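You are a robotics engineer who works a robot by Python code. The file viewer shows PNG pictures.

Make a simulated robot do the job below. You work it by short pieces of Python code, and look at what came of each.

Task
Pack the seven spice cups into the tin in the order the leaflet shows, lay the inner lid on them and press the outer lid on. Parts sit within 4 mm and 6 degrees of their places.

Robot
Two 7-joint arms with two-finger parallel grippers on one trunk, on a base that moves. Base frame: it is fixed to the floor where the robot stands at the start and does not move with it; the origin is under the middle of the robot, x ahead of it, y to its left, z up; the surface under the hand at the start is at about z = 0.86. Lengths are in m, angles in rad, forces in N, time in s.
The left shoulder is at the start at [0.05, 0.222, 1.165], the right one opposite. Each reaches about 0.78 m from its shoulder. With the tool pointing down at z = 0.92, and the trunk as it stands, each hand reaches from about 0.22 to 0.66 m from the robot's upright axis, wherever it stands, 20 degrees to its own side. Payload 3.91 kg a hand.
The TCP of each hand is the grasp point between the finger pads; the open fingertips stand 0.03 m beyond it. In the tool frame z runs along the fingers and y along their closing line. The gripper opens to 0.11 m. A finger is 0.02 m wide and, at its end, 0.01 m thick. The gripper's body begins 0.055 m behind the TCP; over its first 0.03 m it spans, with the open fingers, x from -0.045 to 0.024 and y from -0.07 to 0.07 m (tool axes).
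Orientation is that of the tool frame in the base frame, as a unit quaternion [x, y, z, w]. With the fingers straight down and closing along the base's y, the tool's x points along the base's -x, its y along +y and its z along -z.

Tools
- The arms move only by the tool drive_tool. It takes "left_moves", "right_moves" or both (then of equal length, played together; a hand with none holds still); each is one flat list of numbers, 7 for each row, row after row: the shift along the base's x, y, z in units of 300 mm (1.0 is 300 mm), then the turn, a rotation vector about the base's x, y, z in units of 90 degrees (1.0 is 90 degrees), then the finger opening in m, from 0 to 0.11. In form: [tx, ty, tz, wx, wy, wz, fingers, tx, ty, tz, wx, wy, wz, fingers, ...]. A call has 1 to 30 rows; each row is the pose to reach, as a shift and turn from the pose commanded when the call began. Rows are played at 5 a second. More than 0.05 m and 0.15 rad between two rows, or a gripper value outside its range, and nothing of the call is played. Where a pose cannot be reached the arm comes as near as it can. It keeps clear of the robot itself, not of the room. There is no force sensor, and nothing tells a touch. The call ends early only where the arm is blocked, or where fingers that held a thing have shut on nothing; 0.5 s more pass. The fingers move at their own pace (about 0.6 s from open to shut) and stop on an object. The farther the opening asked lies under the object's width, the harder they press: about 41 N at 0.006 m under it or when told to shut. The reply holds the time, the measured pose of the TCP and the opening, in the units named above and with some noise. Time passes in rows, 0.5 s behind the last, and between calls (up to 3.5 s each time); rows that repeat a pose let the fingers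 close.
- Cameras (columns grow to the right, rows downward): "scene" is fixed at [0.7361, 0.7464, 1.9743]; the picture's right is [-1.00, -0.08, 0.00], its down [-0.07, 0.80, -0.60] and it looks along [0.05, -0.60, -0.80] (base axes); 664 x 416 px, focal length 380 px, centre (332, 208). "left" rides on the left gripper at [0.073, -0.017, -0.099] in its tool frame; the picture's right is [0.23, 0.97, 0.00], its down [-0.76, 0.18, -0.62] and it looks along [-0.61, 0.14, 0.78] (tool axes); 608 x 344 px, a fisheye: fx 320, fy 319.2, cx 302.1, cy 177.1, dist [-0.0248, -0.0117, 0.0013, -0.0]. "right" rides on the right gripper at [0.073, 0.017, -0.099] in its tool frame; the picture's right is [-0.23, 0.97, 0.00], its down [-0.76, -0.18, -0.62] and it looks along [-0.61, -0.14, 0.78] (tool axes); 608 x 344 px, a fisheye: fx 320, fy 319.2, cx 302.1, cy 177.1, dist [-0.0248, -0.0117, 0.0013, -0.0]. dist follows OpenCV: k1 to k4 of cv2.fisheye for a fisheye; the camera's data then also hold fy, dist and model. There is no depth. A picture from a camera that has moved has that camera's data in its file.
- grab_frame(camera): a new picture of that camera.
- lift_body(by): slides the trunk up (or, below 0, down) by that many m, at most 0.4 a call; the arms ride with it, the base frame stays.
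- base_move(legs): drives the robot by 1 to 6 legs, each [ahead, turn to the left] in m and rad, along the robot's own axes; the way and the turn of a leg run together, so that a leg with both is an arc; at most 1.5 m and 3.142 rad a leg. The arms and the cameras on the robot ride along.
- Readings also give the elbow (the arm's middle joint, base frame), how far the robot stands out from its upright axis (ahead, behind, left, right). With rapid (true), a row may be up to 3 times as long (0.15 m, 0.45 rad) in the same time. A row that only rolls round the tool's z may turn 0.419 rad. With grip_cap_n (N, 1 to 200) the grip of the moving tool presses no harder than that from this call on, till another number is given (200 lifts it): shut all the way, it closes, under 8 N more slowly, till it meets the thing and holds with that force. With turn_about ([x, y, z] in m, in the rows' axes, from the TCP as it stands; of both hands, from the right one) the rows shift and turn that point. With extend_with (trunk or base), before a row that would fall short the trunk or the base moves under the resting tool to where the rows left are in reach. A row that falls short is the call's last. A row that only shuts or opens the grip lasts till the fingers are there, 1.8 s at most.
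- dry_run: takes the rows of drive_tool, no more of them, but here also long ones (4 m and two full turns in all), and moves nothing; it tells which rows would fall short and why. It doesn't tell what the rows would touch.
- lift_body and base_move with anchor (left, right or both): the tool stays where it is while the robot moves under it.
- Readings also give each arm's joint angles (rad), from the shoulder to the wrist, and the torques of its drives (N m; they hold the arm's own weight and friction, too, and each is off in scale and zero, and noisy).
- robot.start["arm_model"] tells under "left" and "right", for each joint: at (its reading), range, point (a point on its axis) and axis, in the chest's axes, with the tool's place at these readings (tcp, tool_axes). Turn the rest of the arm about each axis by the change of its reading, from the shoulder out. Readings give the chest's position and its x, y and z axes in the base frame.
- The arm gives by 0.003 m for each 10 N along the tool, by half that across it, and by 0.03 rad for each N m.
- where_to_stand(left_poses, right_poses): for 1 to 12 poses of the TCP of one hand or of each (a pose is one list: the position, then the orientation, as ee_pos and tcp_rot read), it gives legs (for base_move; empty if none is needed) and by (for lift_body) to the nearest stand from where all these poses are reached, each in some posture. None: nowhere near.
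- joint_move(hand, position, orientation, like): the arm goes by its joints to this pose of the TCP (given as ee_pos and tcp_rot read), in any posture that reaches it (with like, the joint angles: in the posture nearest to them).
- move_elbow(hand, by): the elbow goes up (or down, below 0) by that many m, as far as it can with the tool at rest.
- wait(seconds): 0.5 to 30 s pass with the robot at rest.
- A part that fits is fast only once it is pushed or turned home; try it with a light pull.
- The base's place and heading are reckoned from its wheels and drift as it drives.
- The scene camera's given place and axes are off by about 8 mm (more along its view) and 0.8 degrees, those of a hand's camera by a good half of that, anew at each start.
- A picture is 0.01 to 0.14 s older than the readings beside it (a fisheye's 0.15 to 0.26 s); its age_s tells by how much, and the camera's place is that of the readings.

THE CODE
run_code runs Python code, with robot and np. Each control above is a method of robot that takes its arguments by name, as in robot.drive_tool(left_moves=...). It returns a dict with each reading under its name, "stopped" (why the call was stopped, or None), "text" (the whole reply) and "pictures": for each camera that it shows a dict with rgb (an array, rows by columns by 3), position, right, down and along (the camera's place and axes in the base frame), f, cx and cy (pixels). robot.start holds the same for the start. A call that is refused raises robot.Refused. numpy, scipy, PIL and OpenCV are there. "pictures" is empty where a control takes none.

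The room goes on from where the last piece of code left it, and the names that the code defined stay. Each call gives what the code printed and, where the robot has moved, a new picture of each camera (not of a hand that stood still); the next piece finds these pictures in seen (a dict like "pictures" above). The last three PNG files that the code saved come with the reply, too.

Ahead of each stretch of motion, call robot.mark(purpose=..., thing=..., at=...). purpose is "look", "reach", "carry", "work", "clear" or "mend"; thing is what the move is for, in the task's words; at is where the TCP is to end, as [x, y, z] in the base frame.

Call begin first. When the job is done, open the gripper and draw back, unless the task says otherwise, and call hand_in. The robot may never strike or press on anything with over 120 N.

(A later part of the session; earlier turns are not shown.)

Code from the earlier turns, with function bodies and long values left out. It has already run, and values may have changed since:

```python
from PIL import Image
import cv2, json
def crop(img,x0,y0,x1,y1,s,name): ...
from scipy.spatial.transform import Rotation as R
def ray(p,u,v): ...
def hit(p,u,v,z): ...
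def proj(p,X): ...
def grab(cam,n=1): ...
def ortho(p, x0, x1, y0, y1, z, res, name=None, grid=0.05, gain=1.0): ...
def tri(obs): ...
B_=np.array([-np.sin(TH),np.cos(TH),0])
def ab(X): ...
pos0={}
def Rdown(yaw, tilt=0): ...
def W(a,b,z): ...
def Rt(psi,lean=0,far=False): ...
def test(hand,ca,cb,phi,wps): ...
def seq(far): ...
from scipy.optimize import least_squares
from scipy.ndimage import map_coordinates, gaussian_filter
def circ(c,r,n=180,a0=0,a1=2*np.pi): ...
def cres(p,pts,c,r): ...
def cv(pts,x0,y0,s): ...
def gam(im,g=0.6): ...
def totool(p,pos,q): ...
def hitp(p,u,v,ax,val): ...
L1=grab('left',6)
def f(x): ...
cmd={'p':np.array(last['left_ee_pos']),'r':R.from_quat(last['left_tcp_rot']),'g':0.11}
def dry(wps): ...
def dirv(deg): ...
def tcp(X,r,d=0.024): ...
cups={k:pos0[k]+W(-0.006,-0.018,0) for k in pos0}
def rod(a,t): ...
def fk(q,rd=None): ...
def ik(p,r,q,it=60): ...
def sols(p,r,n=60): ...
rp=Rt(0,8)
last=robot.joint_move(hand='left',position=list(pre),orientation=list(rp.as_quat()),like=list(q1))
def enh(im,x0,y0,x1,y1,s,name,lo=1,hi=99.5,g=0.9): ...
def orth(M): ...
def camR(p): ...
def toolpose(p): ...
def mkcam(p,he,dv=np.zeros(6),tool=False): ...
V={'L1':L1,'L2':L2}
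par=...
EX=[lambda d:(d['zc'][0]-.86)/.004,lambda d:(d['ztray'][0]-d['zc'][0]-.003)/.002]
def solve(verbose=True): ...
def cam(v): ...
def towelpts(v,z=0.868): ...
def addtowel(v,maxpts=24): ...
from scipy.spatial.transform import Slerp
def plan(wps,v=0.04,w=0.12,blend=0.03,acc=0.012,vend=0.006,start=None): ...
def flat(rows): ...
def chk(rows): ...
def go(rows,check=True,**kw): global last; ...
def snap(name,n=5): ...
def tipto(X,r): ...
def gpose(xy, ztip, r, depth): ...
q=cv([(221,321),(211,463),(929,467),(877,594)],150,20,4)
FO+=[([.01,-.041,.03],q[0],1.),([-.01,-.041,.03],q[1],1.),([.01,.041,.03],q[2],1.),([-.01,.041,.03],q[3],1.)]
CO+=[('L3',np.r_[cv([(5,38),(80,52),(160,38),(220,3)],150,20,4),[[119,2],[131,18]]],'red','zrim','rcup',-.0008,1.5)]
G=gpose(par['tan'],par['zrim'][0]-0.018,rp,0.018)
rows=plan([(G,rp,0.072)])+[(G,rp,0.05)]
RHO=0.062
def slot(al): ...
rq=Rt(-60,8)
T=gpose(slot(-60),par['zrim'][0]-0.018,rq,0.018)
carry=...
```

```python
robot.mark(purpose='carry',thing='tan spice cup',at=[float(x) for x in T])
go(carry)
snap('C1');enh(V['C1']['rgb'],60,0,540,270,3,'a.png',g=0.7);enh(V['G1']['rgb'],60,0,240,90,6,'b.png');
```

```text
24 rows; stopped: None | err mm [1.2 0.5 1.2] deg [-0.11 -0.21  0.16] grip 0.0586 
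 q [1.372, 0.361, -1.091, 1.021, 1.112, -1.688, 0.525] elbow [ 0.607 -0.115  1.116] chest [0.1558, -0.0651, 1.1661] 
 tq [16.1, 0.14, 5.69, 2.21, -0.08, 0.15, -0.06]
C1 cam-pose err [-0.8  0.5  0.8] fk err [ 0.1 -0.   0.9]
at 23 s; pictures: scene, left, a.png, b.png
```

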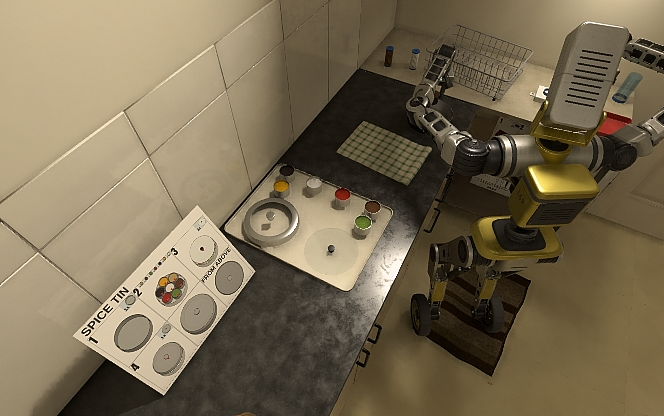

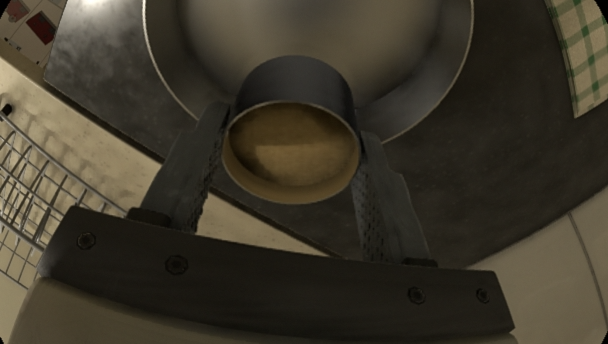

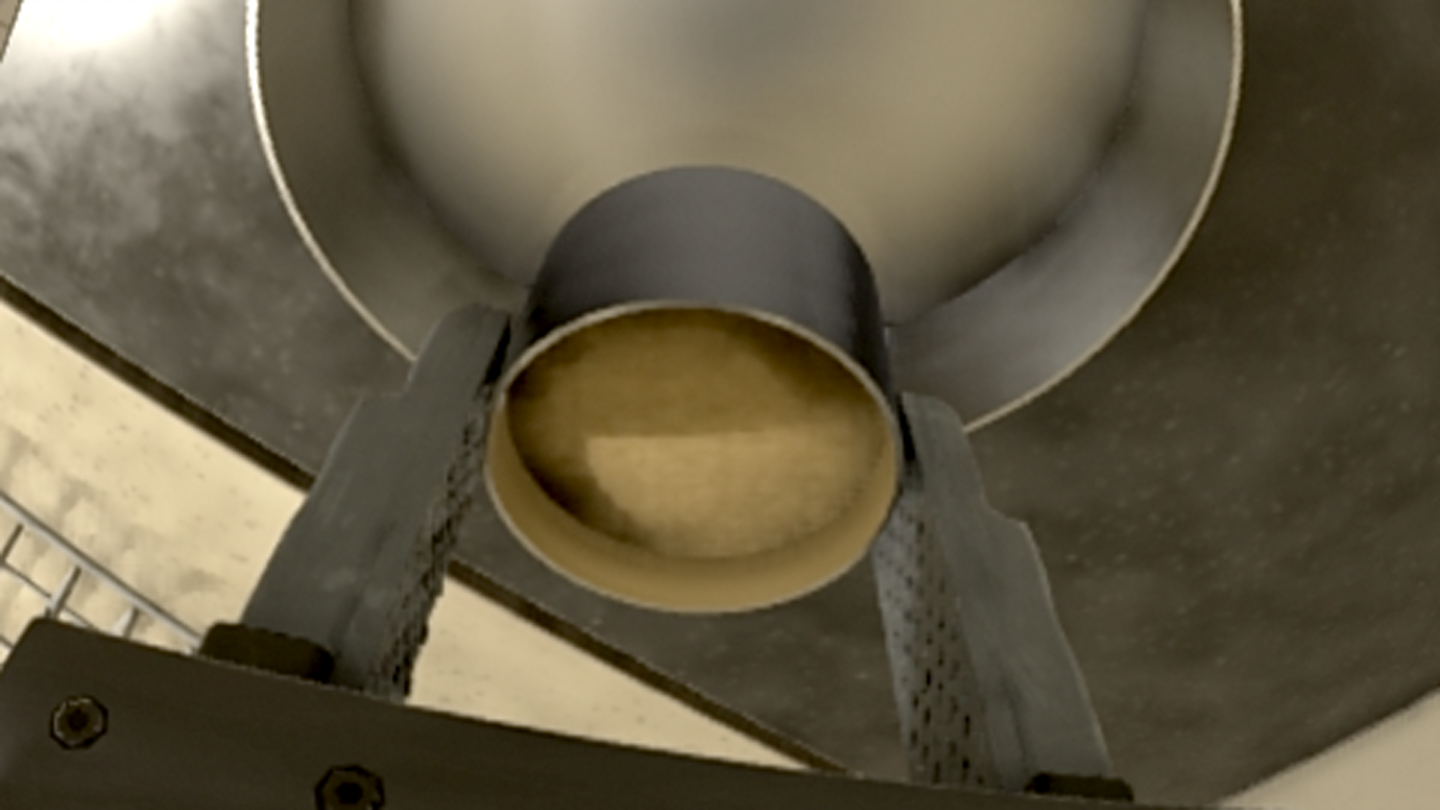

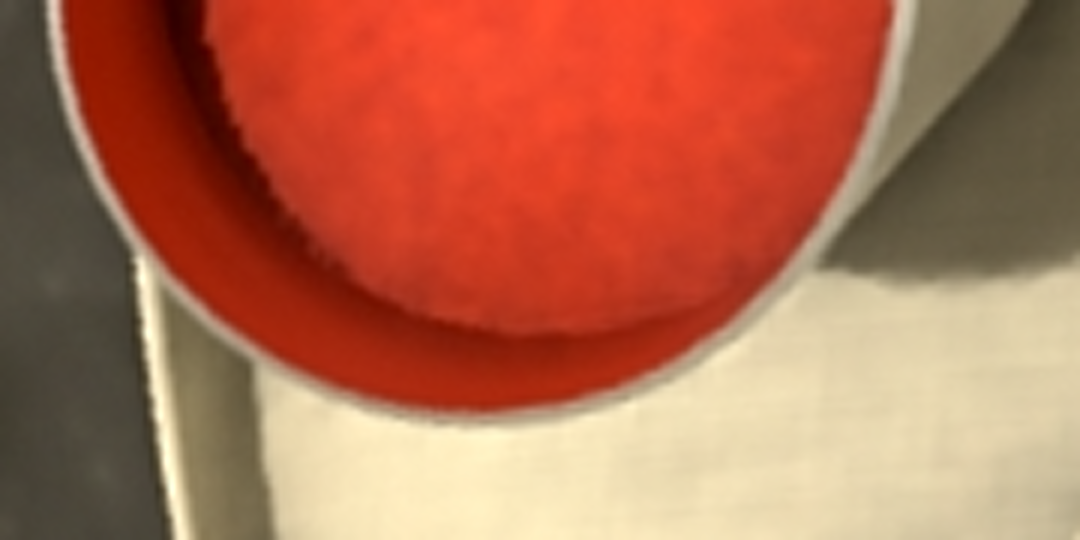

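```python
def gripmask(g):
    ct=mkcam(L1,par['he'],tool=True);m=np.zeros((344,608),np.uint8)
    for sgn in(-1,1):
        for z0,z1,th in((-0.002,0.031,0.0095),(-0.055,0.002,0.0155)):
            Xs=[[x,sgn*(g/2+y),z] for x in(-.0108,.0108) for y in(-.0005,th) for z in(z0,z1)]
            cv2.fillConvexPoly(m,cv2.convexHull(proj(ct,Xs).round().astype(np.int32)),1)
    cv2.fillPoly(m,[np.array([[20,270],[50,190],[70,203],[200,231],[350,255],[497,264],[520,344],[0,344]])],1)
    return cv2.dilate(m,np.ones((5,5),np.uint8))
def cylmask(c,X,r,h,m=None):
    m=np.zeros((344,608),np.uint8) if m is None else m
    uv=proj(c,np.r_[circ(X,r,40),circ(np.array(X)-[0,0,h],r,40)]);cv2.fillConvexPoly(m,cv2.convexHull(np.clip(uv,-2000,2000).round().astype(np.int32)),1);return m
def ridge(c,X,r,mask,win=4,n=90,thr=3,mode='ridge',Xs=None):
    gray=np.asarray(c['rgb'],float);gray=gaussian_filter(gray[...,2]*.6+gray[...,1]*.4,0.6)
    uv=proj(c,circ(X,r,n) if Xs is None else Xs);t=np.roll(uv,-1,0)-np.roll(uv,1,0);nr=np.stack([t[:,1],-t[:,0]],1);nr/=np.linalg.norm(nr,axis=1,keepdims=True)
    if np.mean(np.sum(nr*(uv-uv.mean(0)),1))<0: nr=-nr
    s=np.arange(-win,win+.01,.1);out=[]
    for p,d in zip(uv,nr):
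        if not(5<p[0]<602 and 3<p[1]<340) or mask[int(p[1]),int(p[0])] or np.hypot(p[0]-302,p[1]-177)>322: continue
        f=lambda o:map_coordinates(gray,[p[1]+(s+o)*d[1],p[0]+(s+o)*d[0]],order=3,prefilter=False,mode='nearest')
        if mode=='ridge': a,b,e=f(-1.8),f(0),f(1.8);sc=b-(a+e)/2;ok=np.minimum(b-a,b-e)
        elif mode=='up': sc=f(1)-f(-1);ok=sc
        elif mode=='down': sc=f(-1)-f(1);ok=sc
        else: sc=np.abs(f(1)-f(-1));ok=sc
        i=sc.argmax()
        if 0<i<len(s)-1 and ok[i]>thr: out.append(p+s[i]*d)
    return np.array(out)
def fitxy(c,pts,X,r,freez=False):
    f=lambda x:cres(c,pts,np.array([x[0],x[1],x[2] if freez else X[2]]),r)
    s=least_squares(f,np.array(X,float),loss='cauchy',f_scale=0.7,x_scale=.001);e=f(s.x)
    return s.x,pts[np.abs(e)<1.2],float(np.std(e[np.abs(e)<1.2]))
def overlay(c,circles=(),pts=(),name='a.png',box=(40,0,560,280),s=3,g=0.7):
    im=enh(c['rgb'],*box,s,None,g=g).copy();T_=lambda uv:(np.asarray(uv)+.5-box[:2])*s
    for X in circles:
        for u in T_(proj(c,X)): cv2.circle(im,(int(u[0]),int(u[1])),1,(0,255,255),-1)
    for Pp in pts:
        if len(Pp):
            for u in T_(Pp): cv2.circle(im,(int(u[0]),int(u[1])),2,(255,0,255),-1)
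    Image.fromarray(im).save(name)
def sub(p,n=20): return p[np.unique(np.linspace(0,len(p)-1,n).round().astype(int))]
CO+=[('G1',cv([(62,40),(85,140),(140,238),(220,320),(320,381),(470,411),(600,393),(720,330),(810,232),(868,115),(890,20)],60,0,6),'red','zrim','rcup',-.0008,.6)]
c=cam('C1');m=gripmask(0.0586)
cupX=cmd['p']+(np.r_[slot(-60),par['zrim']]-T);m2=cylmask(c,cupX,0.032,0.043,m.copy())
pt=ridge(c,np.r_[par['tin'],par['ztin']],par['rtin'][0]-.0005,m2,win=8,n=150)
x,pt,sd=fitxy(c,pt,np.r_[par['tin'],par['ztin']],par['rtin'][0]-.0005);print(x,len(pt),sd)
CO+=[('C1',sub(pt),'tin','ztin','rtin',-.0005,.5)]
addtowel('C1');solve()
c=cam('C1')
pc=ridge(c,cupX,par['rcup'][0]-.0004,np.zeros_like(m),win=6,thr=1.5);x,pc,sd=fitxy(c,pc,cupX,par['rcup'][0]-.0004,True);print('cup',(x-cupX)*1000,len(pc),sd)
overlay(c,[circ(x,par['rcup'][0],60),circ(x-[0,0,0.0404],par['rcup'][0],60),circ(np.r_[par['tin'],par['zc']+.002],par['rtin'][0]-.001)],[pt,pc])
```

```text
[ 0.407  -0.611   0.9105] 31 0.4380415004876777
he [ 0.0015  0.0043  0.0036 -0.0002 -0.004  -0.0046] +- [0.5 0.5 0.5 2.6 2.6 2.1]
zc [0.8582] +- [1.3]
ztin [0.9081] +- [1.]
rtin [0.096] +- [0.4]
tin [ 0.4081 -0.6134] +- [0.7 1.1]
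zrim [0.9039] +- [1.4]
ztray [0.8634] +- [1.7]
rcup [0.029] +- [0.2]
tan [ 0.8413 -0.0794] +- [1.  0.5]
white [ 0.8701 -0.1645] +- [1.2 1. ]
black [ 0.9803 -0.2124] +- [2.1 1.5]
yellow [ 0.9882 -0.1369] +- [2.2 1. ]
red [ 0.7601 -0.1172] +- [0.6 0.8]
[(('L1', 'tin', 'ztin'), 0.5), (('L1', 'tin', 'zc'), 0.8), (('L2', 'tan', 'zrim'), 0.8), (('L2', 'white', 'zrim'), 0.7), (('L2', 'black', 'zrim'), 0.9), (('L2', 'yellow', 'zrim'), 0.6), (('L2', 'white', 'ztray'), 0.7), (('L2', 'black', 'ztray'), 0.2), (('L2', 'yellow', 'ztray'), 0.7), (('L3', 'tan', 'zrim'), 1.1), (('L3', 'white', 'zrim'), 0.5), (('L3', 'tan', 'ztray'), 0.4), (('L3', 'white', 'ztray'), 0.3), (('L3', 'yellow', 'ztray'), 0.4), (('L3', 'red', 'zrim'), 0.3), (('G1', 'red', 'zrim'), 0.3), (('C1', 'tin', 'ztin'), 0.1), ('fingers', 0.9), (('pt0', 'L1'), 0.0), (('pt0', 'L2'), 0.0), (('pt1', 'L1'), 0.0), (('pt1', 'L2'), 0.0), (('pt2', 'L1'), 0.1), (('pt2', 'L2'), 0.1), (('pt4', 'L1'), 0.0), (('pt4', 'L2'), 0.0), (('pt11', 'L1'), 0.1), (('pt11', 'C1'), 0.1), (('pt17', 'L1'), 0.2), (('pt17', 'C1'), 0.1), (('pt23', 'L1'), 0.1), (('pt23', 'C1'), 0.1), ('he', 0.7), ('dvL1', 0.4), ('dvL2', 0.5), ('dvL3', 0.4), ('dvG1', 0.4), ('dvC1', 0.3), ('ex', 0.8)]
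cup [-0.5911  0.8493  1.4412] 59 0.16764880032293572
at 23 s; pictures: a.png
```

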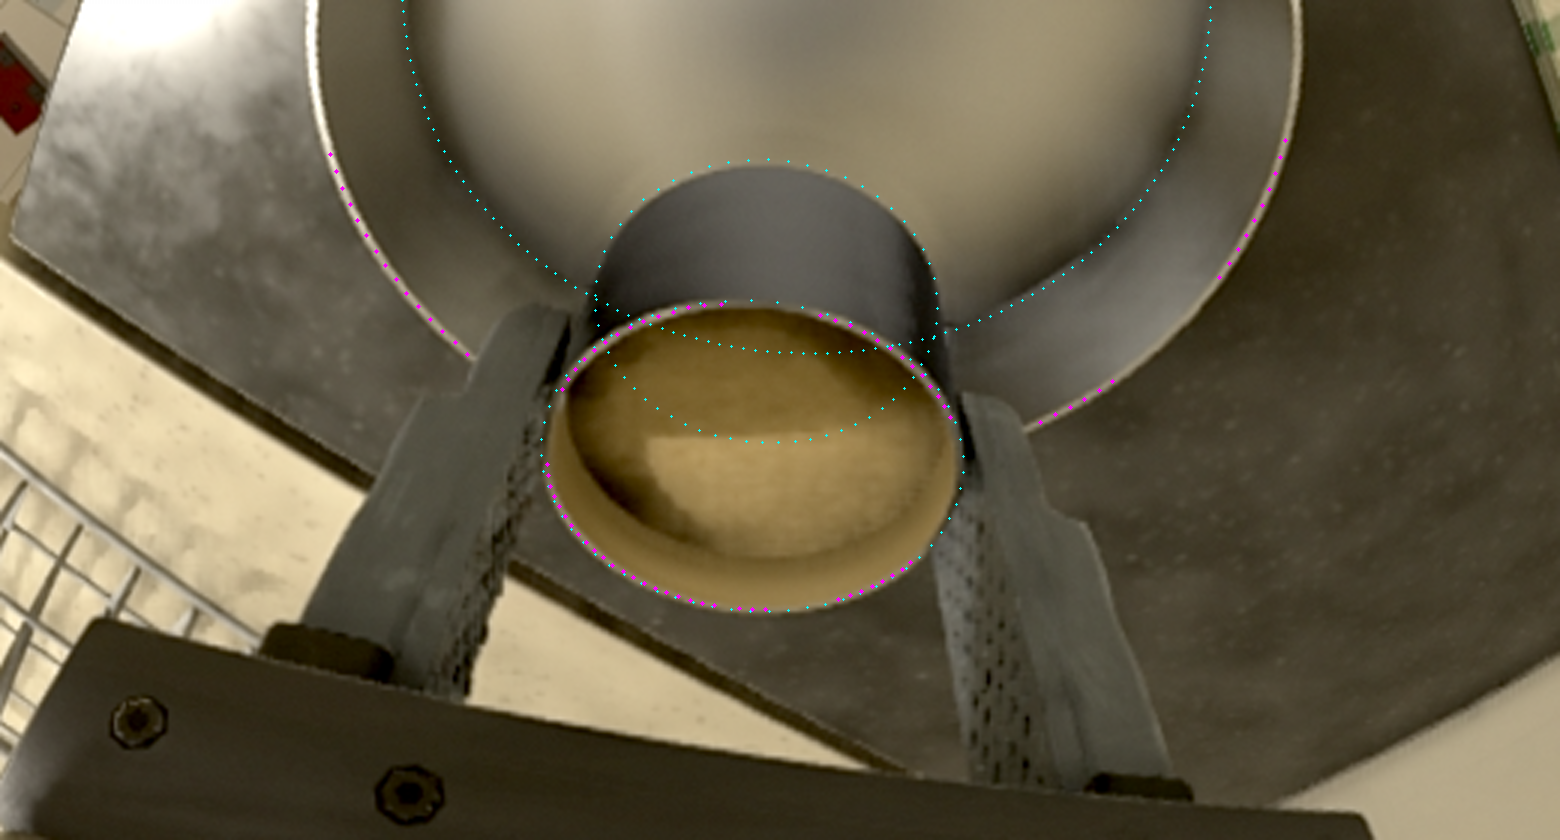

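```python
EX.append(lambda d:(d['rcup'][0]-.0297)/.0004)
c=cam('C1');pt=ridge(c,np.r_[par['tin'],par['ztin']],par['rtin'][0]-.0005,m2,win=4,n=150)
CO[-1]=('C1',sub(pt),'tin','ztin','rtin',-.0005,.5);solve(False)
print({k:par[k] for k in('he','zc','ztin','rtin','tin','zrim','ztray','rcup')})
T=gpose(slot(-60),0.886-0.004,rq,0.018)
go(plan([(T+[0,0,0.06]-0.004*dirv(-60),rq,0.05),(T+[0,0,0.02]-0.001*dirv(-60),rq,0.05),(T,rq,0.05)],v=0.025,blend=0.012,vend=0.003,acc=0.008))
snap('P1');c=cam('P1')
def meas_tin(c,m,win=6):
    X=np.r_[par['tin'],par['ztin']];pt=ridge(c,X,par['rtin'][0]-.0005,m,win=win,n=200)
    x,pt,sd=fitxy(c,pt,X,par['rtin'][0]-.0005);x3,_,sd3=fitxy(c,pt,X,par['rtin'][0]-.0005,True)
    print('tin d',np.round((x-X)*1000,1),len(pt),round(sd,2),'free z',np.round((x3-X)*1000,1),round(sd3,2));return x,pt
def meas_cup(c,X,m=None,win=6,nm='cup',mode='ridge',dr=-.0004):
    m=np.zeros((344,608),np.uint8) if m is None else m
    pc=ridge(c,X,par['rcup'][0]+dr,m,win=win,thr=1.5,mode=mode);x,pc,sd=fitxy(c,pc,X,par['rcup'][0]+dr,True)
    pc=ridge(c,x,par['rcup'][0]+dr,m,win=2,thr=1.0,mode=mode);x,pc,sd=fitxy(c,pc,x,par['rcup'][0]+dr,True);x2,_,sd2=fitxy(c,pc,X,par['rcup'][0]+dr)
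    print(nm,'d',np.round((x-X)*1000,1),len(pc),round(sd,2),'fixed z',np.round((x2-X)*1000,1),round(sd2,2));return x,pc
cupX=np.r_[slot(-60),0.900];m=gripmask(0.0586)
xt,pt=meas_tin(c,cylmask(c,cupX,0.032,0.043,m.copy()));xc,pc=meas_cup(c,cupX)
overlay(c,[],[pt,pc])
```

```text
{'he': array([ 0.0015,  0.0042,  0.0036, -0.0008, -0.0043, -0.0047]), 'zc': array([0.8578]), 'ztin': array([0.9078]), 'rtin': array([0.0961]), 'tin': array([ 0.4082, -0.6136]), 'zrim': array([0.9031]), 'ztray': array([0.8624]), 'rcup': array([0.0292])}
7 rows; stopped: None | err mm [1.  0.4 3.5] deg [-0.11 -0.08 -0.26] grip 0.0586 
 q [1.318, 0.202, -1.11, 0.653, 1.051, -1.478, 0.349] elbow [ 0.571 -0.142  1.1  ] chest [0.1547, -0.0649, 1.1657] 
 tq [14.95, -0.38, 3.47, 2.09, -0.15, 0.49, -0.03]
P1 cam-pose err [-0.7  1.1  2.2] fk err [-0.5 -0.9  3.5]
tin d [-0.9  3.9  0. ] 46 0.48 free z [-1.   1.5 -1.6] 0.09
cup d [-0.6  0.8  1.8] 31 0.23 fixed z [-0.8 -1.   0. ] 0.24
at 24 s; pictures: scene, left, a.png
```

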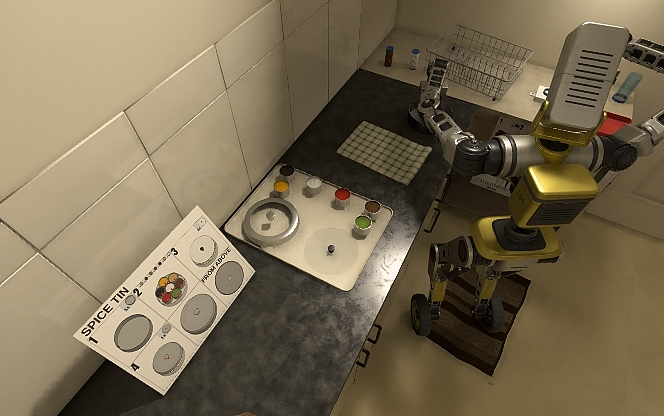

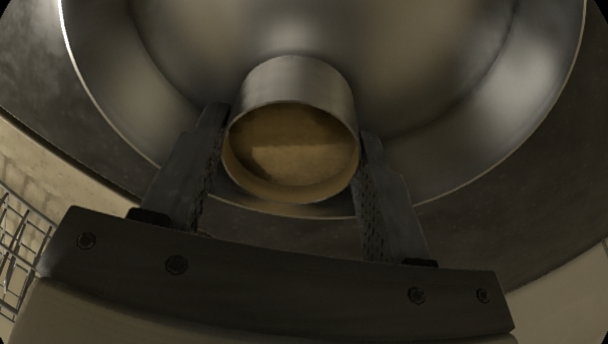

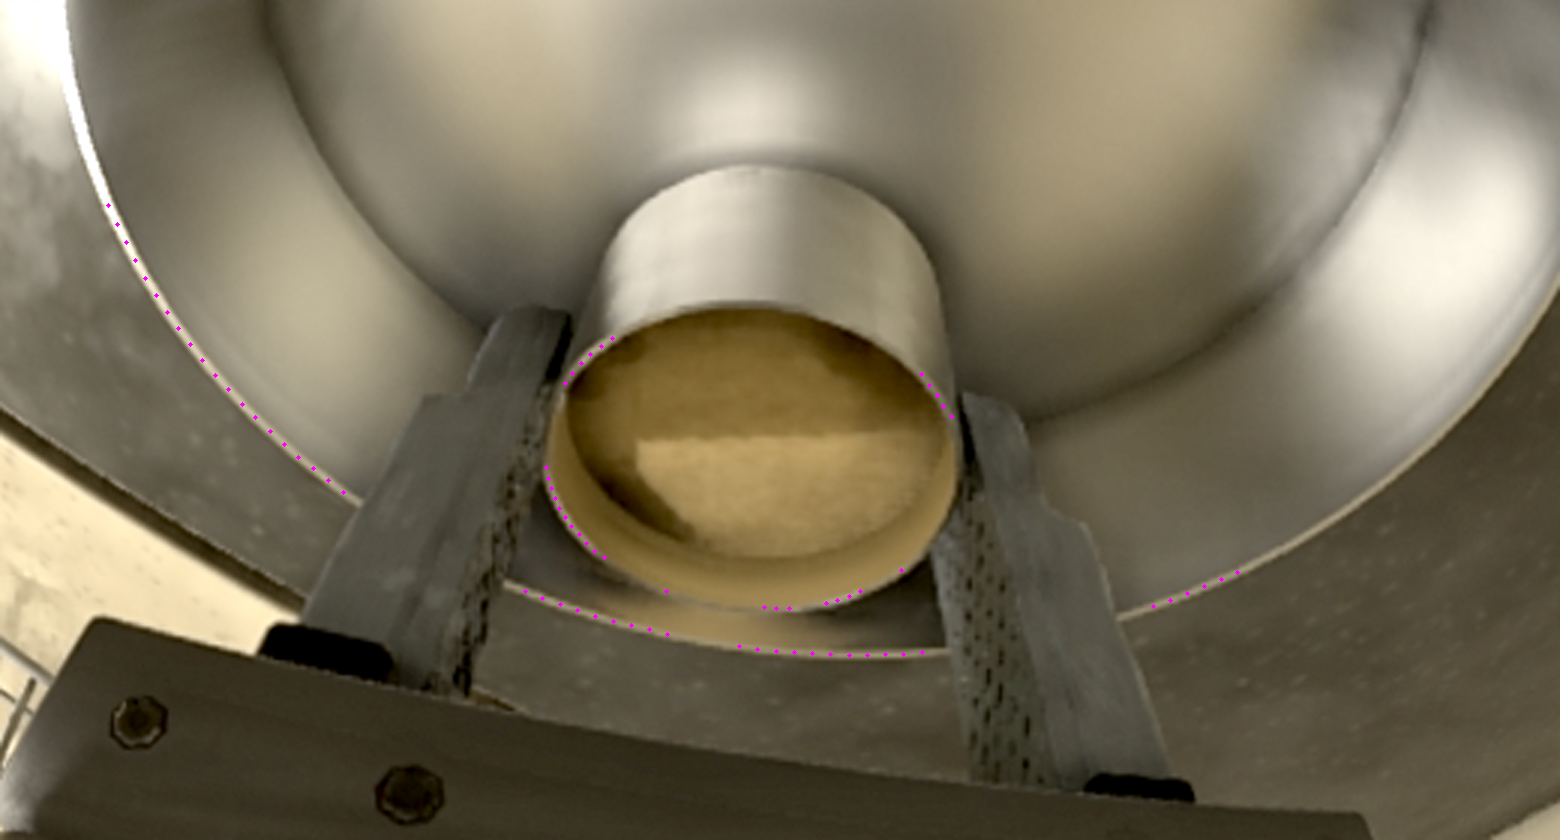

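```python
c=cam('P1');pt=ridge(c,np.r_[par['tin'],par['ztin']]+[-.001,.0015,-.0016],par['rtin'][0]-.0005,cylmask(c,cupX,0.032,0.043,m.copy()),win=3,n=200)
CO.append(('P1',sub(pt),'tin','ztin','rtin',-.0005,.5));solve(False)
def show(): print({k:par[k] for k in('he','zc','ztin','rtin','tin','zrim','ztray','rcup')})
show()
est={k:pos0[k][:2]+[-.0105,-.003] for k in pos0}
for psp,psq,lean in[(-90,-134,0),(-70,-134,0),(-90,-134,5),(-60,-134,-5),(50,46,0),(50,46,-8)]:
    r1=Rt(psp,lean);r2=Rt(psq,lean);Gb=gpose(est['brown'],0.886,r1,.018);Tb=gpose(slot(-120),0.884,r2,.018)
    up=np.array([0,0,.075])
    wp=[(cmd['p']+up,cmd['r']),(W(0.72,-0.1,1.0),Rt((psp-60)/2,lean)),(Gb+up,r1),(Gb,r1),(Gb+up,r1),(W(0.72,-0.1,1.0),Rt((psp+psq)/2,lean)),(Tb+up,r2),(Tb,r2)]
    print(psp,psq,lean,dry(wp)[:200])
```

```text
{'he': array([ 0.0013,  0.0042,  0.0035, -0.0012, -0.0029, -0.0037]), 'zc': array([0.8573]), 'ztin': array([0.9073]), 'rtin': array([0.096]), 'tin': array([ 0.4079, -0.6127]), 'zrim': array([0.903]), 'ztray': array([0.8621]), 'rcup': array([0.0292])}
-90 -134 0 left hand would fall short: row 3, 4, 5 (row 3: joint 2 at its end (1 is at the shoulder); short by 0.01 m and 0.0 rad; another posture of the arm reaches the last pose; with extend_with the robot loo
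-70 -134 0 left hand would fall short: row 3, 4, 5 (row 3: joint 2 at its end (1 is at the shoulder); short by 0.01 m and 0.0 rad; another posture of the arm reaches the last pose; with extend_with the robot loo
-90 -134 5 left hand would fall short: row 7, 8 (row 7: joint 1, 2 at its end (1 is at the shoulder); short by 0.116 m and 0.105 rad; another posture of the arm reaches the last pose; with extend_with the robot 
-60 -134 -5 every row is in reach
50 46 0 left hand would fall short: row 3, 4, 5 (row 3: joint 2 at its end (1 is at the shoulder); short by 0.01 m and 0.035 rad; another posture of the arm reaches the last pose; with extend_with the robot l
50 46 -8 left hand would fall short: row 3, 4, 5 (row 3: joint 2 at its end (1 is at the shoulder); short by 0.009 m and 0.017 rad; another posture of the arm reaches the last pose; with extend_with the robot
at 24 s; pictures: scene
```

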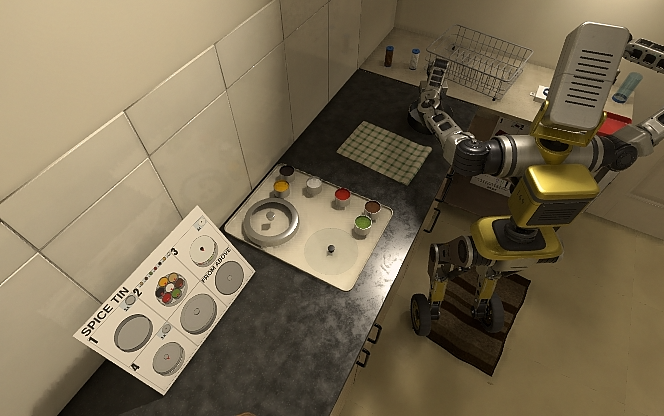

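```python
def Z(h): return np.array([0,0,h])
def L3(p): return [float(x) for x in p]
rp=Rt(-60,-6);G=gpose(est['brown'],0.885,rp,.018)
robot.mark(purpose='clear',thing='tan spice cup',at=L3(cmd['p']+Z(.05)))
p0=cmd['p']+Z(.002);r0=cmd['r']
rows=plan([(p0+Z(.06),r0,.068),(W(0.69,-0.12,0.995),Rt(-60,0),.08),(G+Z(.065),rp,.08),(G+Z(.04),rp,.08)],start=(p0,r0,.068),blend=.025)
print(len(rows),chk(rows))
rq=Rt(-132,-6);T=gpose(slot(-120),0.883,rq,.018)
print(dry([x[:2] for x in rows[::3]]+[(G,rp),(G+Z(.07),rp),(W(0.72,-0.1,1.0),Rt(-96,-6)),(T+Z(.07),rq),(T,rq)]))
go([(p0,r0,.068)])
robot.mark(purpose='reach',thing='brown spice cup',at=L3(G))
go(rows)
snap('A2');c=cam('A2');X=np.r_[est['brown'],par['zrim']]
xc,pc=meas_cup(c,X,gripmask(.08),win=10,mode='up',dr=-.0009)
overlay(c,[circ(X,.029)],[pc])
```

```text
22 every row is in reach
every row is in reach
1 rows; stopped: None | err mm [ 0.4 -0.7 -0.1] deg [-0.11 -0.08 -0.26] grip 0.0677 
 q [1.316, 0.202, -1.11, 0.66, 1.049, -1.478, 0.354] elbow [ 0.571 -0.144  1.101] chest [0.1543, -0.0651, 1.1655] 
 tq [16.11, 0.71, 3.92, 2.96, -0.13, 0.11, 0.02]
22 rows; stopped: None | err mm [-0.3 -0.7  0.9] deg [-0.08  0.09 -0.19] grip 0.0787 
 q [1.058, 2.513, -1.548, 2.316, 1.669, -1.185, -0.244] elbow [0.442 0.346 1.276] chest [0.1553, -0.0648, 1.164] 
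 tq [-2.93, 4.91, 4.76, -0.73, -0.13, -0.03, 0.04]
A2 cam-pose err [ 0.6 -0.6  1.8] fk err [ 0.1 -0.8  0.7]
cup d [-1.8 -0.5  3. ] 78 0.51 fixed z [-1.1 -2.1  0. ] 0.3
at 30 s; pictures: scene, left, a.png
```

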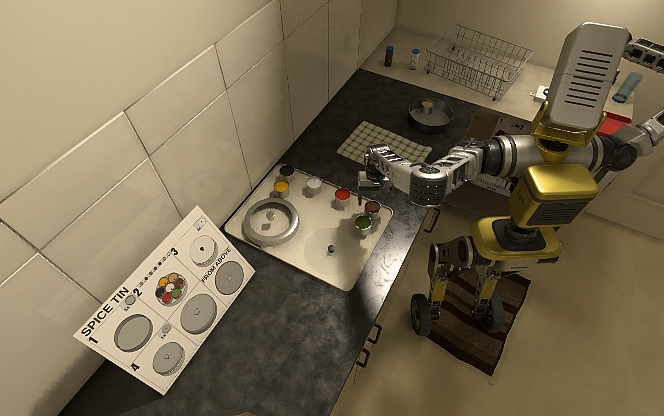

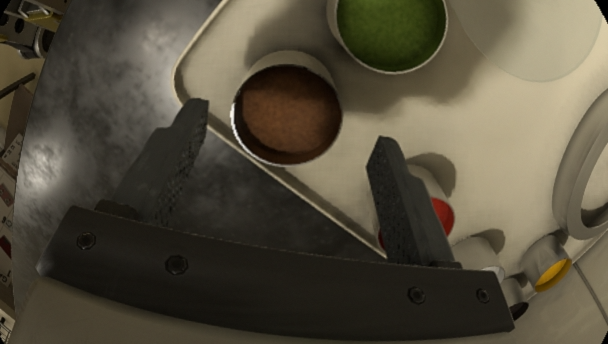

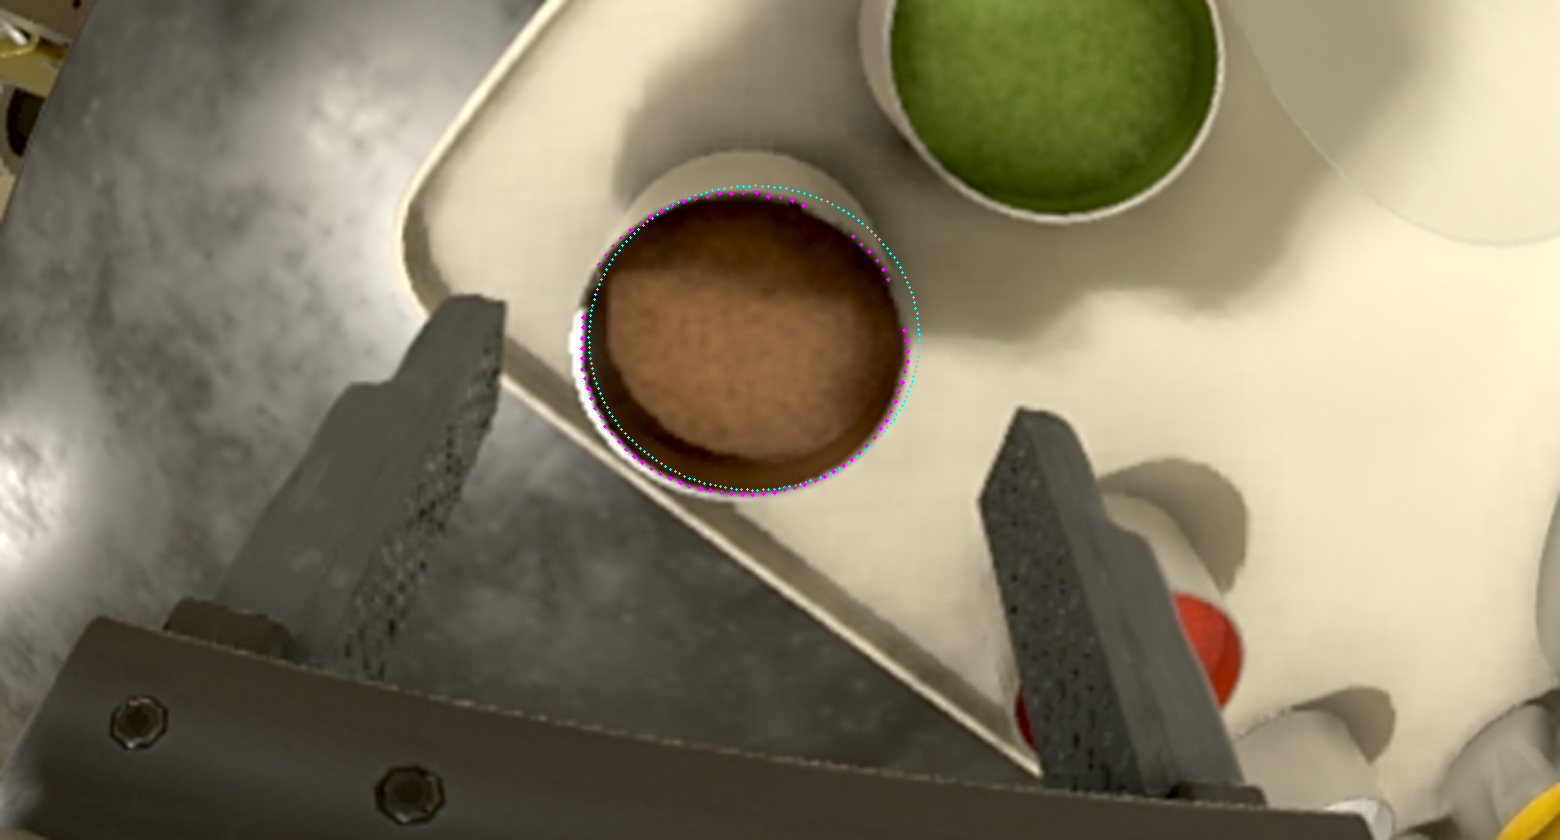

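```python
xg,pg=meas_cup(c,np.r_[est['green'],par['zrim']],gripmask(.08),win=10,mode='up',dr=-.0009,nm='green')
est['brown']=est['brown']+[-.0018,-.0008];est['green']=xg[:2]
G=gpose(est['brown'],0.886,rp,.018)
go(plan([(G,rp,0.072)])+[(G,rp,0.05)])
rq=Rt(-132,-6);T=gpose(slot(-120),0.8835,rq,.018)
carry=plan([(G+Z(.065),rp,0.05),(W(0.68,-0.1,G[2]+0.08),Rt(-96,-6),0.05),(T+Z(.07)-0.012*dirv(-120),rq,0.05)],blend=0.025)
print(len(carry),chk(carry+[(T,rq,.05)]))
```

```text
green d [-2.2 -0.1  1.1] 53 0.08 fixed z [-1.8 -0.3  0. ] 0.2
4 rows; stopped: None | err mm [ 0.3 -0.7 -0.9] deg [-0.17  0.16 -0.11] grip 0.0584 
 q [1.075, 2.433, -1.696, 2.302, 1.541, -1.087, -0.176] elbow [0.459 0.348 1.262] chest [0.1552, -0.0644, 1.165] 
 tq [-2.27, 4.79, 5.16, -0.15, -0.03, -0.15, 0.0]
21 every row is in reach
at 32 s; pictures: scene, left
```

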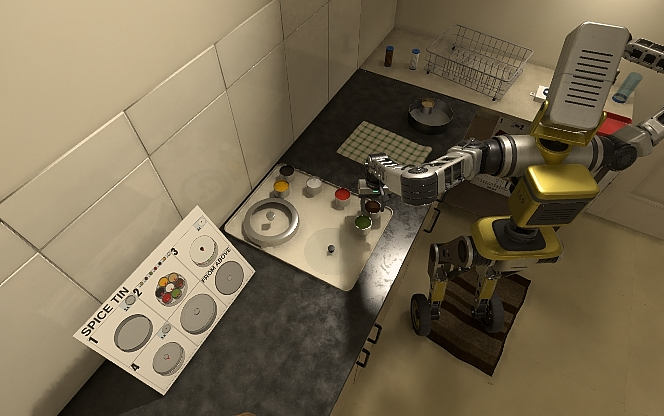

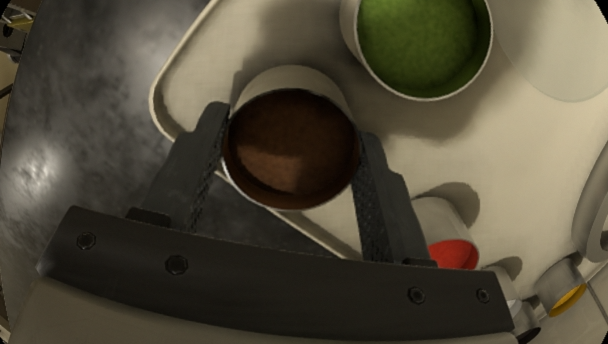

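```python
snap('G2')
robot.mark(purpose='carry',thing='brown spice cup',at=L3(T))
go(carry)
snap('C2');c=cam('C2')
def heldrim(depth=0.018):
    r=cmd['r'];ax=r.apply([0,0,1]);tip=cmd['p']+0.03*ax
    return np.r_[tip[:2]-ax[:2]/abs(ax[2])*depth/2,tip[2]+depth]
ZIN=0.902
def survey(c,placed,held=True,depth=0.018,g=0.0586,name='a.png'):
    m=gripmask(g);pts=[];out={}
    if held:
        X=heldrim(depth);xc,pc=meas_cup(c,X,None,win=6,nm='held',mode='abs',dr=-.0008);pts.append(pc);m=cylmask(c,xc,0.0315,0.042,m);out['held']=xc
    xt,pt=meas_tin(c,m);pts.append(pt);out['tin']=xt
    for k,al in placed.items():
        try:
            x,pc=meas_cup(c,np.r_[slot(al),ZIN] if al is not None else np.r_[par['tin'],ZIN],m,win=6,nm=k);pts.append(pc);out[k]=x
        except Exception as e: print(k,'not seen')
    overlay(c,[],pts,name=name);return out
o=survey(c,{'tan':-60})
```

```text
G2 cam-pose err [-0.1 -0.4  0.1] fk err [-0.6  0.1  0.1]
21 rows; stopped: None | err mm [ 0.6 -2.  -1.3] deg [-0.    0.02  0.09] grip 0.0584 
 q [1.531, 0.099, -1.386, 0.621, 1.323, -1.716, -0.784] elbow [ 0.549 -0.172  1.154] chest [0.1562, -0.0643, 1.163] 
 tq [16.15, 0.76, 4.21, 1.04, -0.13, -0.04, 0.04]
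C2 cam-pose err [ 0.7 -0.4 -0.3] fk err [ 1.5 -0.6 -0.1]
held d [-0.4 -1.1 -2.1] 81 0.21 fixed z [ 1.  -0.7  0. ] 0.36
tin d [0.1 1.2 0. ] 54 0.27 free z [-0.7  0.7 -0.7] 0.09
tan d [ 0.3 -0.4  1. ] 47 0.2 fixed z [ 0.3 -0.9  0. ] 0.22
at 36 s; pictures: scene, left, a.png
```

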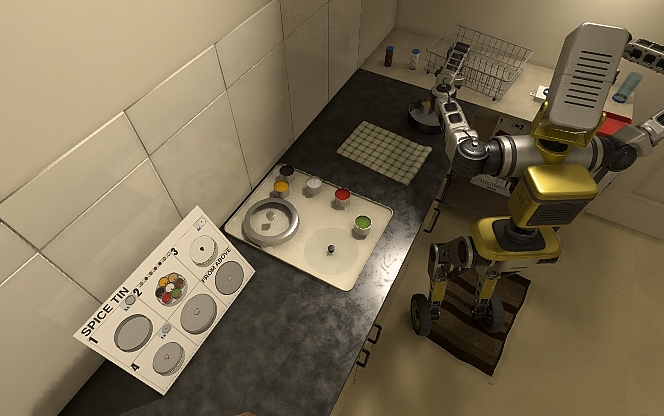

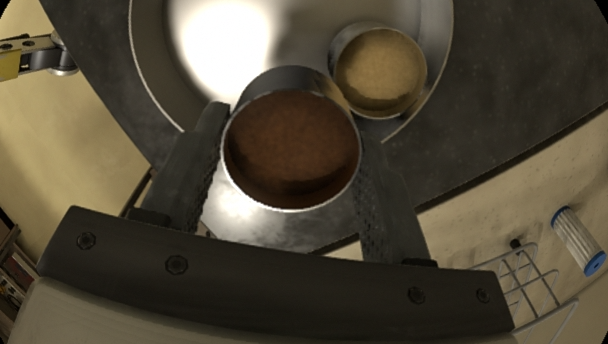

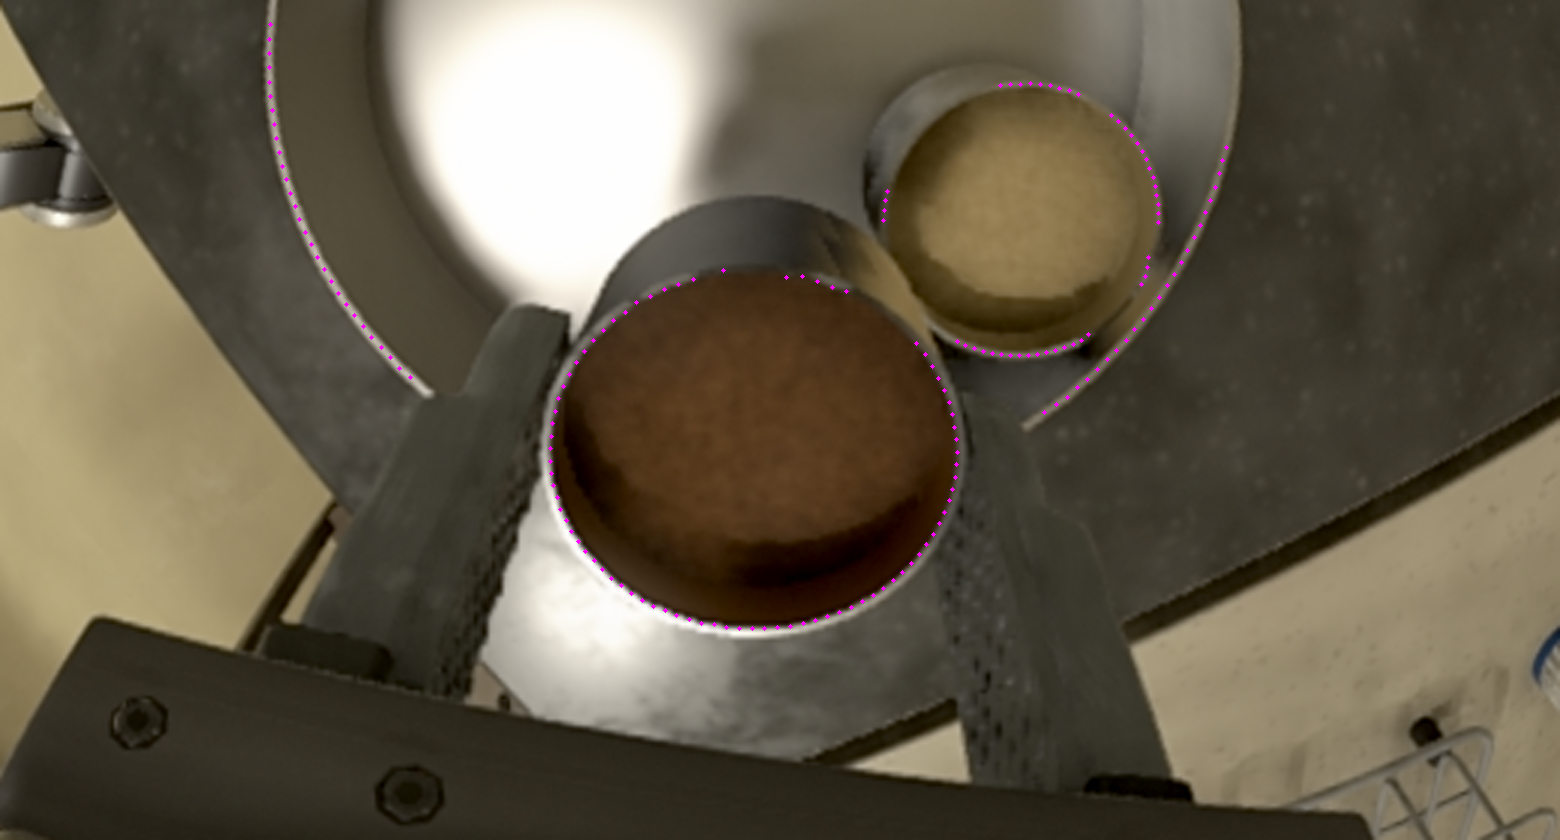

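```python
T=gpose(slot(-120)+[-.0008,.0013],0.8842,rq,.018)
go(plan([(T+Z(.055)-0.001*dirv(-120),rq,0.05),(T,rq,0.05)],v=0.022,blend=0.008,vend=0.003,acc=0.008))
snap('P2');c=cam('P2')
def survey(c,placed,held=True,depth=0.018,g=0.0586,name='a.png',hm='up'):
    m=gripmask(g);pts=[];out={}
    if held:
        X=heldrim(depth);xc,pc=meas_cup(c,X,None,win=6,nm='held',mode=hm,dr=-.0004 if hm=='ridge' else -.0011);pts.append(pc);m=cylmask(c,xc,0.0315,0.042,m);out['held']=xc
    xt,pt=meas_tin(c,m);pts.append(pt);out['tin']=xt;out['tinpts']=pt
    for k,al in placed.items():
        try:
            x,pc=meas_cup(c,np.r_[slot(al),ZIN] if al is not None else np.r_[par['tin'],ZIN],m,win=6,nm=k);pts.append(pc);out[k]=x;out[k+'pts']=pc
        except Exception as e: print(k,'not seen')
    overlay(c,[],pts,name=name);return out
o=survey(c,{'tan':-60})
for psp,psq,lean in[(-14,-14,-8),(-40,-14,-8),(-50,-14,-10),(-30,-14,-12),(-50,-14,-14)]:
    r1=Rt(psp,lean);r2=Rt(psq,lean);Gb=gpose(est['green'],0.886,r1,.018);Tb=gpose(slot(180),0.884,r2,.018)
    up=Z(.065)
    wp=[(cmd['p']+up,cmd['r']),(W(0.70,-0.1,0.99),Rt((psp-132)/2,lean)),(Gb+up,r1),(Gb,r1),(Gb+up,r1),(W(0.70,-0.1,0.99),Rt((psp+psq)/2,lean)),(Tb+up,r2),(Tb,r2)]
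    print(psp,psq,lean,dry(wp)[:200])
```

```text
6 rows; stopped: None | err mm [0.2 1.9 0.8] deg [-0.    0.02  0.09] grip 0.0584 
 q [1.424, 0.012, -1.395, 0.48, 1.271, -1.59, -0.826] elbow [ 0.526 -0.178  1.126] chest [0.1561, -0.0639, 1.1631] 
 tq [14.64, -0.33, 3.09, 0.74, -0.17, 0.0, 0.0]
P2 cam-pose err [-0.7  1.2  1.1] fk err [-0.4  1.   1.2]
held d [-1.3  0.8  0.5] 82 0.16 fixed z [-1.5  0.6  0. ] 0.16
tin d [0.2 2.3 0. ] 74 0.43 free z [-0.4  1.9 -0.6] 0.11
tan d [ 0.3  0.6 -0.2] 55 0.14 fixed z [0.3 0.7 0. ] 0.14
-14 -14 -8 left hand would fall short: row 3, 4, 5 (row 3: joint 2 at its end (1 is at the shoulder); short by 0.036 m and 0.087 rad; another posture of the arm reaches the last pose; with extend_with the robot 
-40 -14 -8 left hand would fall short: row 3, 4, 5 (row 3: joint 2, 6 at its end (1 is at the shoulder); short by 0.035 m and 0.07 rad; another posture of the arm reaches the last pose; with extend_with the robo
-50 -14 -10 left hand would fall short: row 3, 4, 5 (row 3: joint 2 at its end (1 is at the shoulder); short by 0.03 m and 0.052 rad; another posture of the arm reaches the last pose; with extend_with the robot l
-30 -14 -12 left hand would fall short: row 3, 4, 5, 7, 8 (row 3: joint 2, 6 at its end (1 is at the shoulder); short by 0.013 m and 0.017 rad; another posture of the arm reaches the last pose; with extend_with t
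-50 -14 -14 left hand would fall short: row 3, 5 (row 3: joint 2 at its end (1 is at the shoulder); short by 0.008 m and 0.017 rad; another posture of the arm reaches the last pose; with extend_with the robot loo
at 38 s; pictures: scene, left, a.png
```

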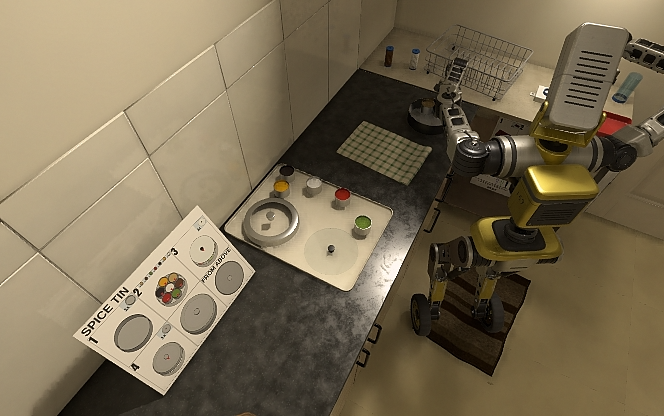

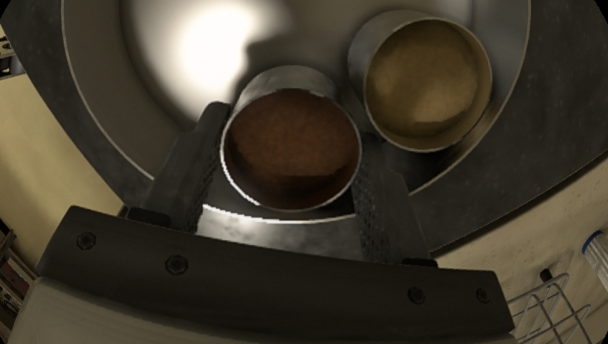

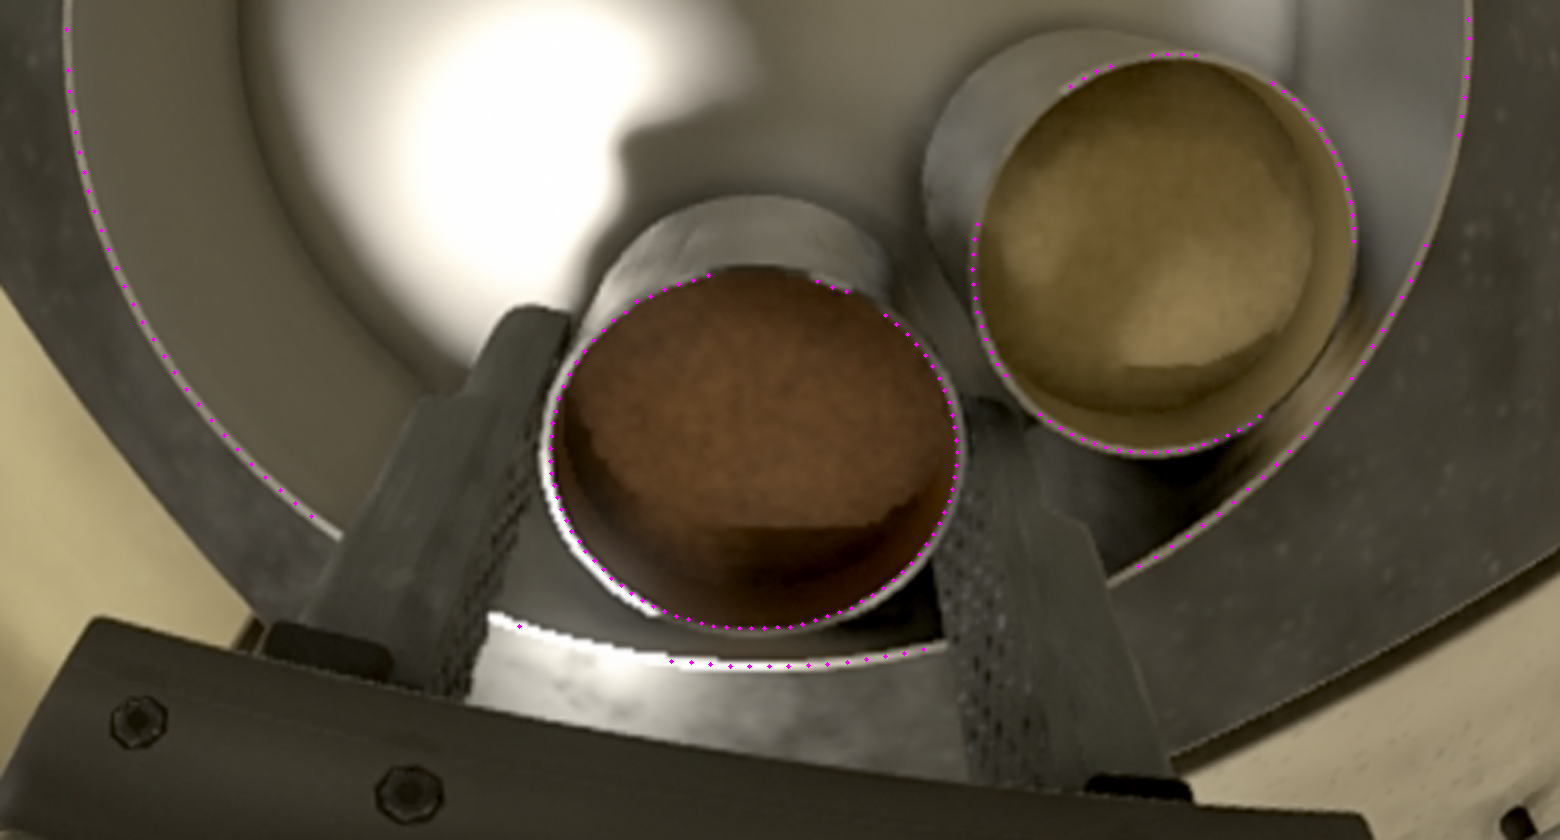

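```python
CO.append(('P2',sub(o['tinpts']),'tin','ztin','rtin',-.0005,.5))
p0=cmd['p']+Z(.001);r0=cmd['r']
for psp,psq,lean in[(-50,-14,-6),(-50,-14,-8),(-50,-14,-10),(-50,-14,-12),(-35,-14,-12),(-45,-14,-14),(-45,-14,-16)]:
    r1=Rt(psp,lean);r2=Rt(psq,lean);Gb=gpose(est['green'],0.887,r1,.016);Tb=gpose(slot(180),0.885,r2,.016)
    rows=plan([(p0+Z(.06),r0,.066),(W(0.68,-0.12,0.985),Rt((psp-132)/2,lean),.08),(Gb+Z(.04)-.02*B_,r1,.08),(Gb+Z(.028),r1,.08)],start=(p0,r0,.066),blend=.02)
    t=dry([x[:2] for x in rows[::2]]+[(Gb+Z(.028),r1),(Gb,r1),(Gb+Z(.025),r1),(W(0.68,-0.1,0.985),Rt((psp+psq)/2,lean)),(Tb+Z(.07),r2),(Tb,r2)])
    print(psp,lean,len(rows[::2]),t[:170])
```

```text
-50 -6 12 left hand would fall short: row 12, 17, 18 (row 12: joint 2 at its end (1 is at the shoulder); short by 0.037 m and 0.052 rad; another posture of the arm reaches the last
-50 -8 12 left hand would fall short: row 17, 18 (row 17: joint 1, 2 at its end (1 is at the shoulder); short by 0.089 m and 0.087 rad; another posture of the arm reaches the last 
-50 -10 12 every row is in reach
-50 -12 12 every row is in reach
-35 -12 12 every row is in reach
-45 -14 12 every row is in reach
-45 -16 12 every row is in reach
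at 38 s; pictures: scene
```

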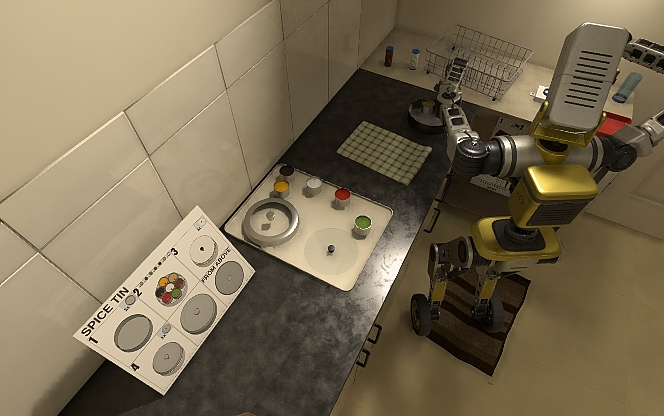

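```python
rp=Rt(-40,-12);G=gpose(est['green'],0.887,rp,.016)
rows=plan([(p0+Z(.06),r0,.066),(W(0.68,-0.12,0.985),Rt(-86,-10),.08),(G+Z(.044)-.02*B_,rp,.08),(G+Z(.03),rp,.08)],start=(p0,r0,.066),blend=.02)
robot.mark(purpose='clear',thing='brown spice cup',at=L3(p0+Z(.05)))
go([(p0,r0,.066)])
robot.mark(purpose='reach',thing='green spice cup',at=L3(G))
go(rows)
snap('A3');c=cam('A3');X=np.r_[est['green'],par['zrim']]
xc,pc=meas_cup(c,X,gripmask(.08),win=10,mode='up',dr=-.0011)
overlay(c,[circ(X,.029)],[pc])
```

```text
1 rows; stopped: None | err mm [-0.6  0.9 -0.6] deg [-0.    0.02  0.09] grip 0.0664 
 q [1.422, 0.016, -1.393, 0.487, 1.269, -1.59, -0.822] elbow [ 0.525 -0.18   1.119] chest [0.1562, -0.0642, 1.1629] 
 tq [16.22, 0.33, 3.14, 0.97, -0.1, -0.15, 0.01]
23 rows; stopped: None | err mm [ 1.4 -0.4  1.3] deg [-0.33 -0.02 -0.15] grip 0.0795 
 q [1.292, 2.564, -1.679, 2.115, 1.611, -1.431, -0.152] elbow [0.415 0.367 1.229] chest [0.1556, -0.0641, 1.1657] 
 tq [-4.31, 2.52, 5.92, -0.14, -0.08, -0.31, 0.02]
A3 cam-pose err [ 1.1 -0.2 -0.2] fk err [ 1.4 -0.3  1.4]
cup d [-0.7  0.9  1.8] 74 0.42 fixed z [-0.1  0.4  0. ] 0.33
at 44 s; pictures: scene, left, a.png
```

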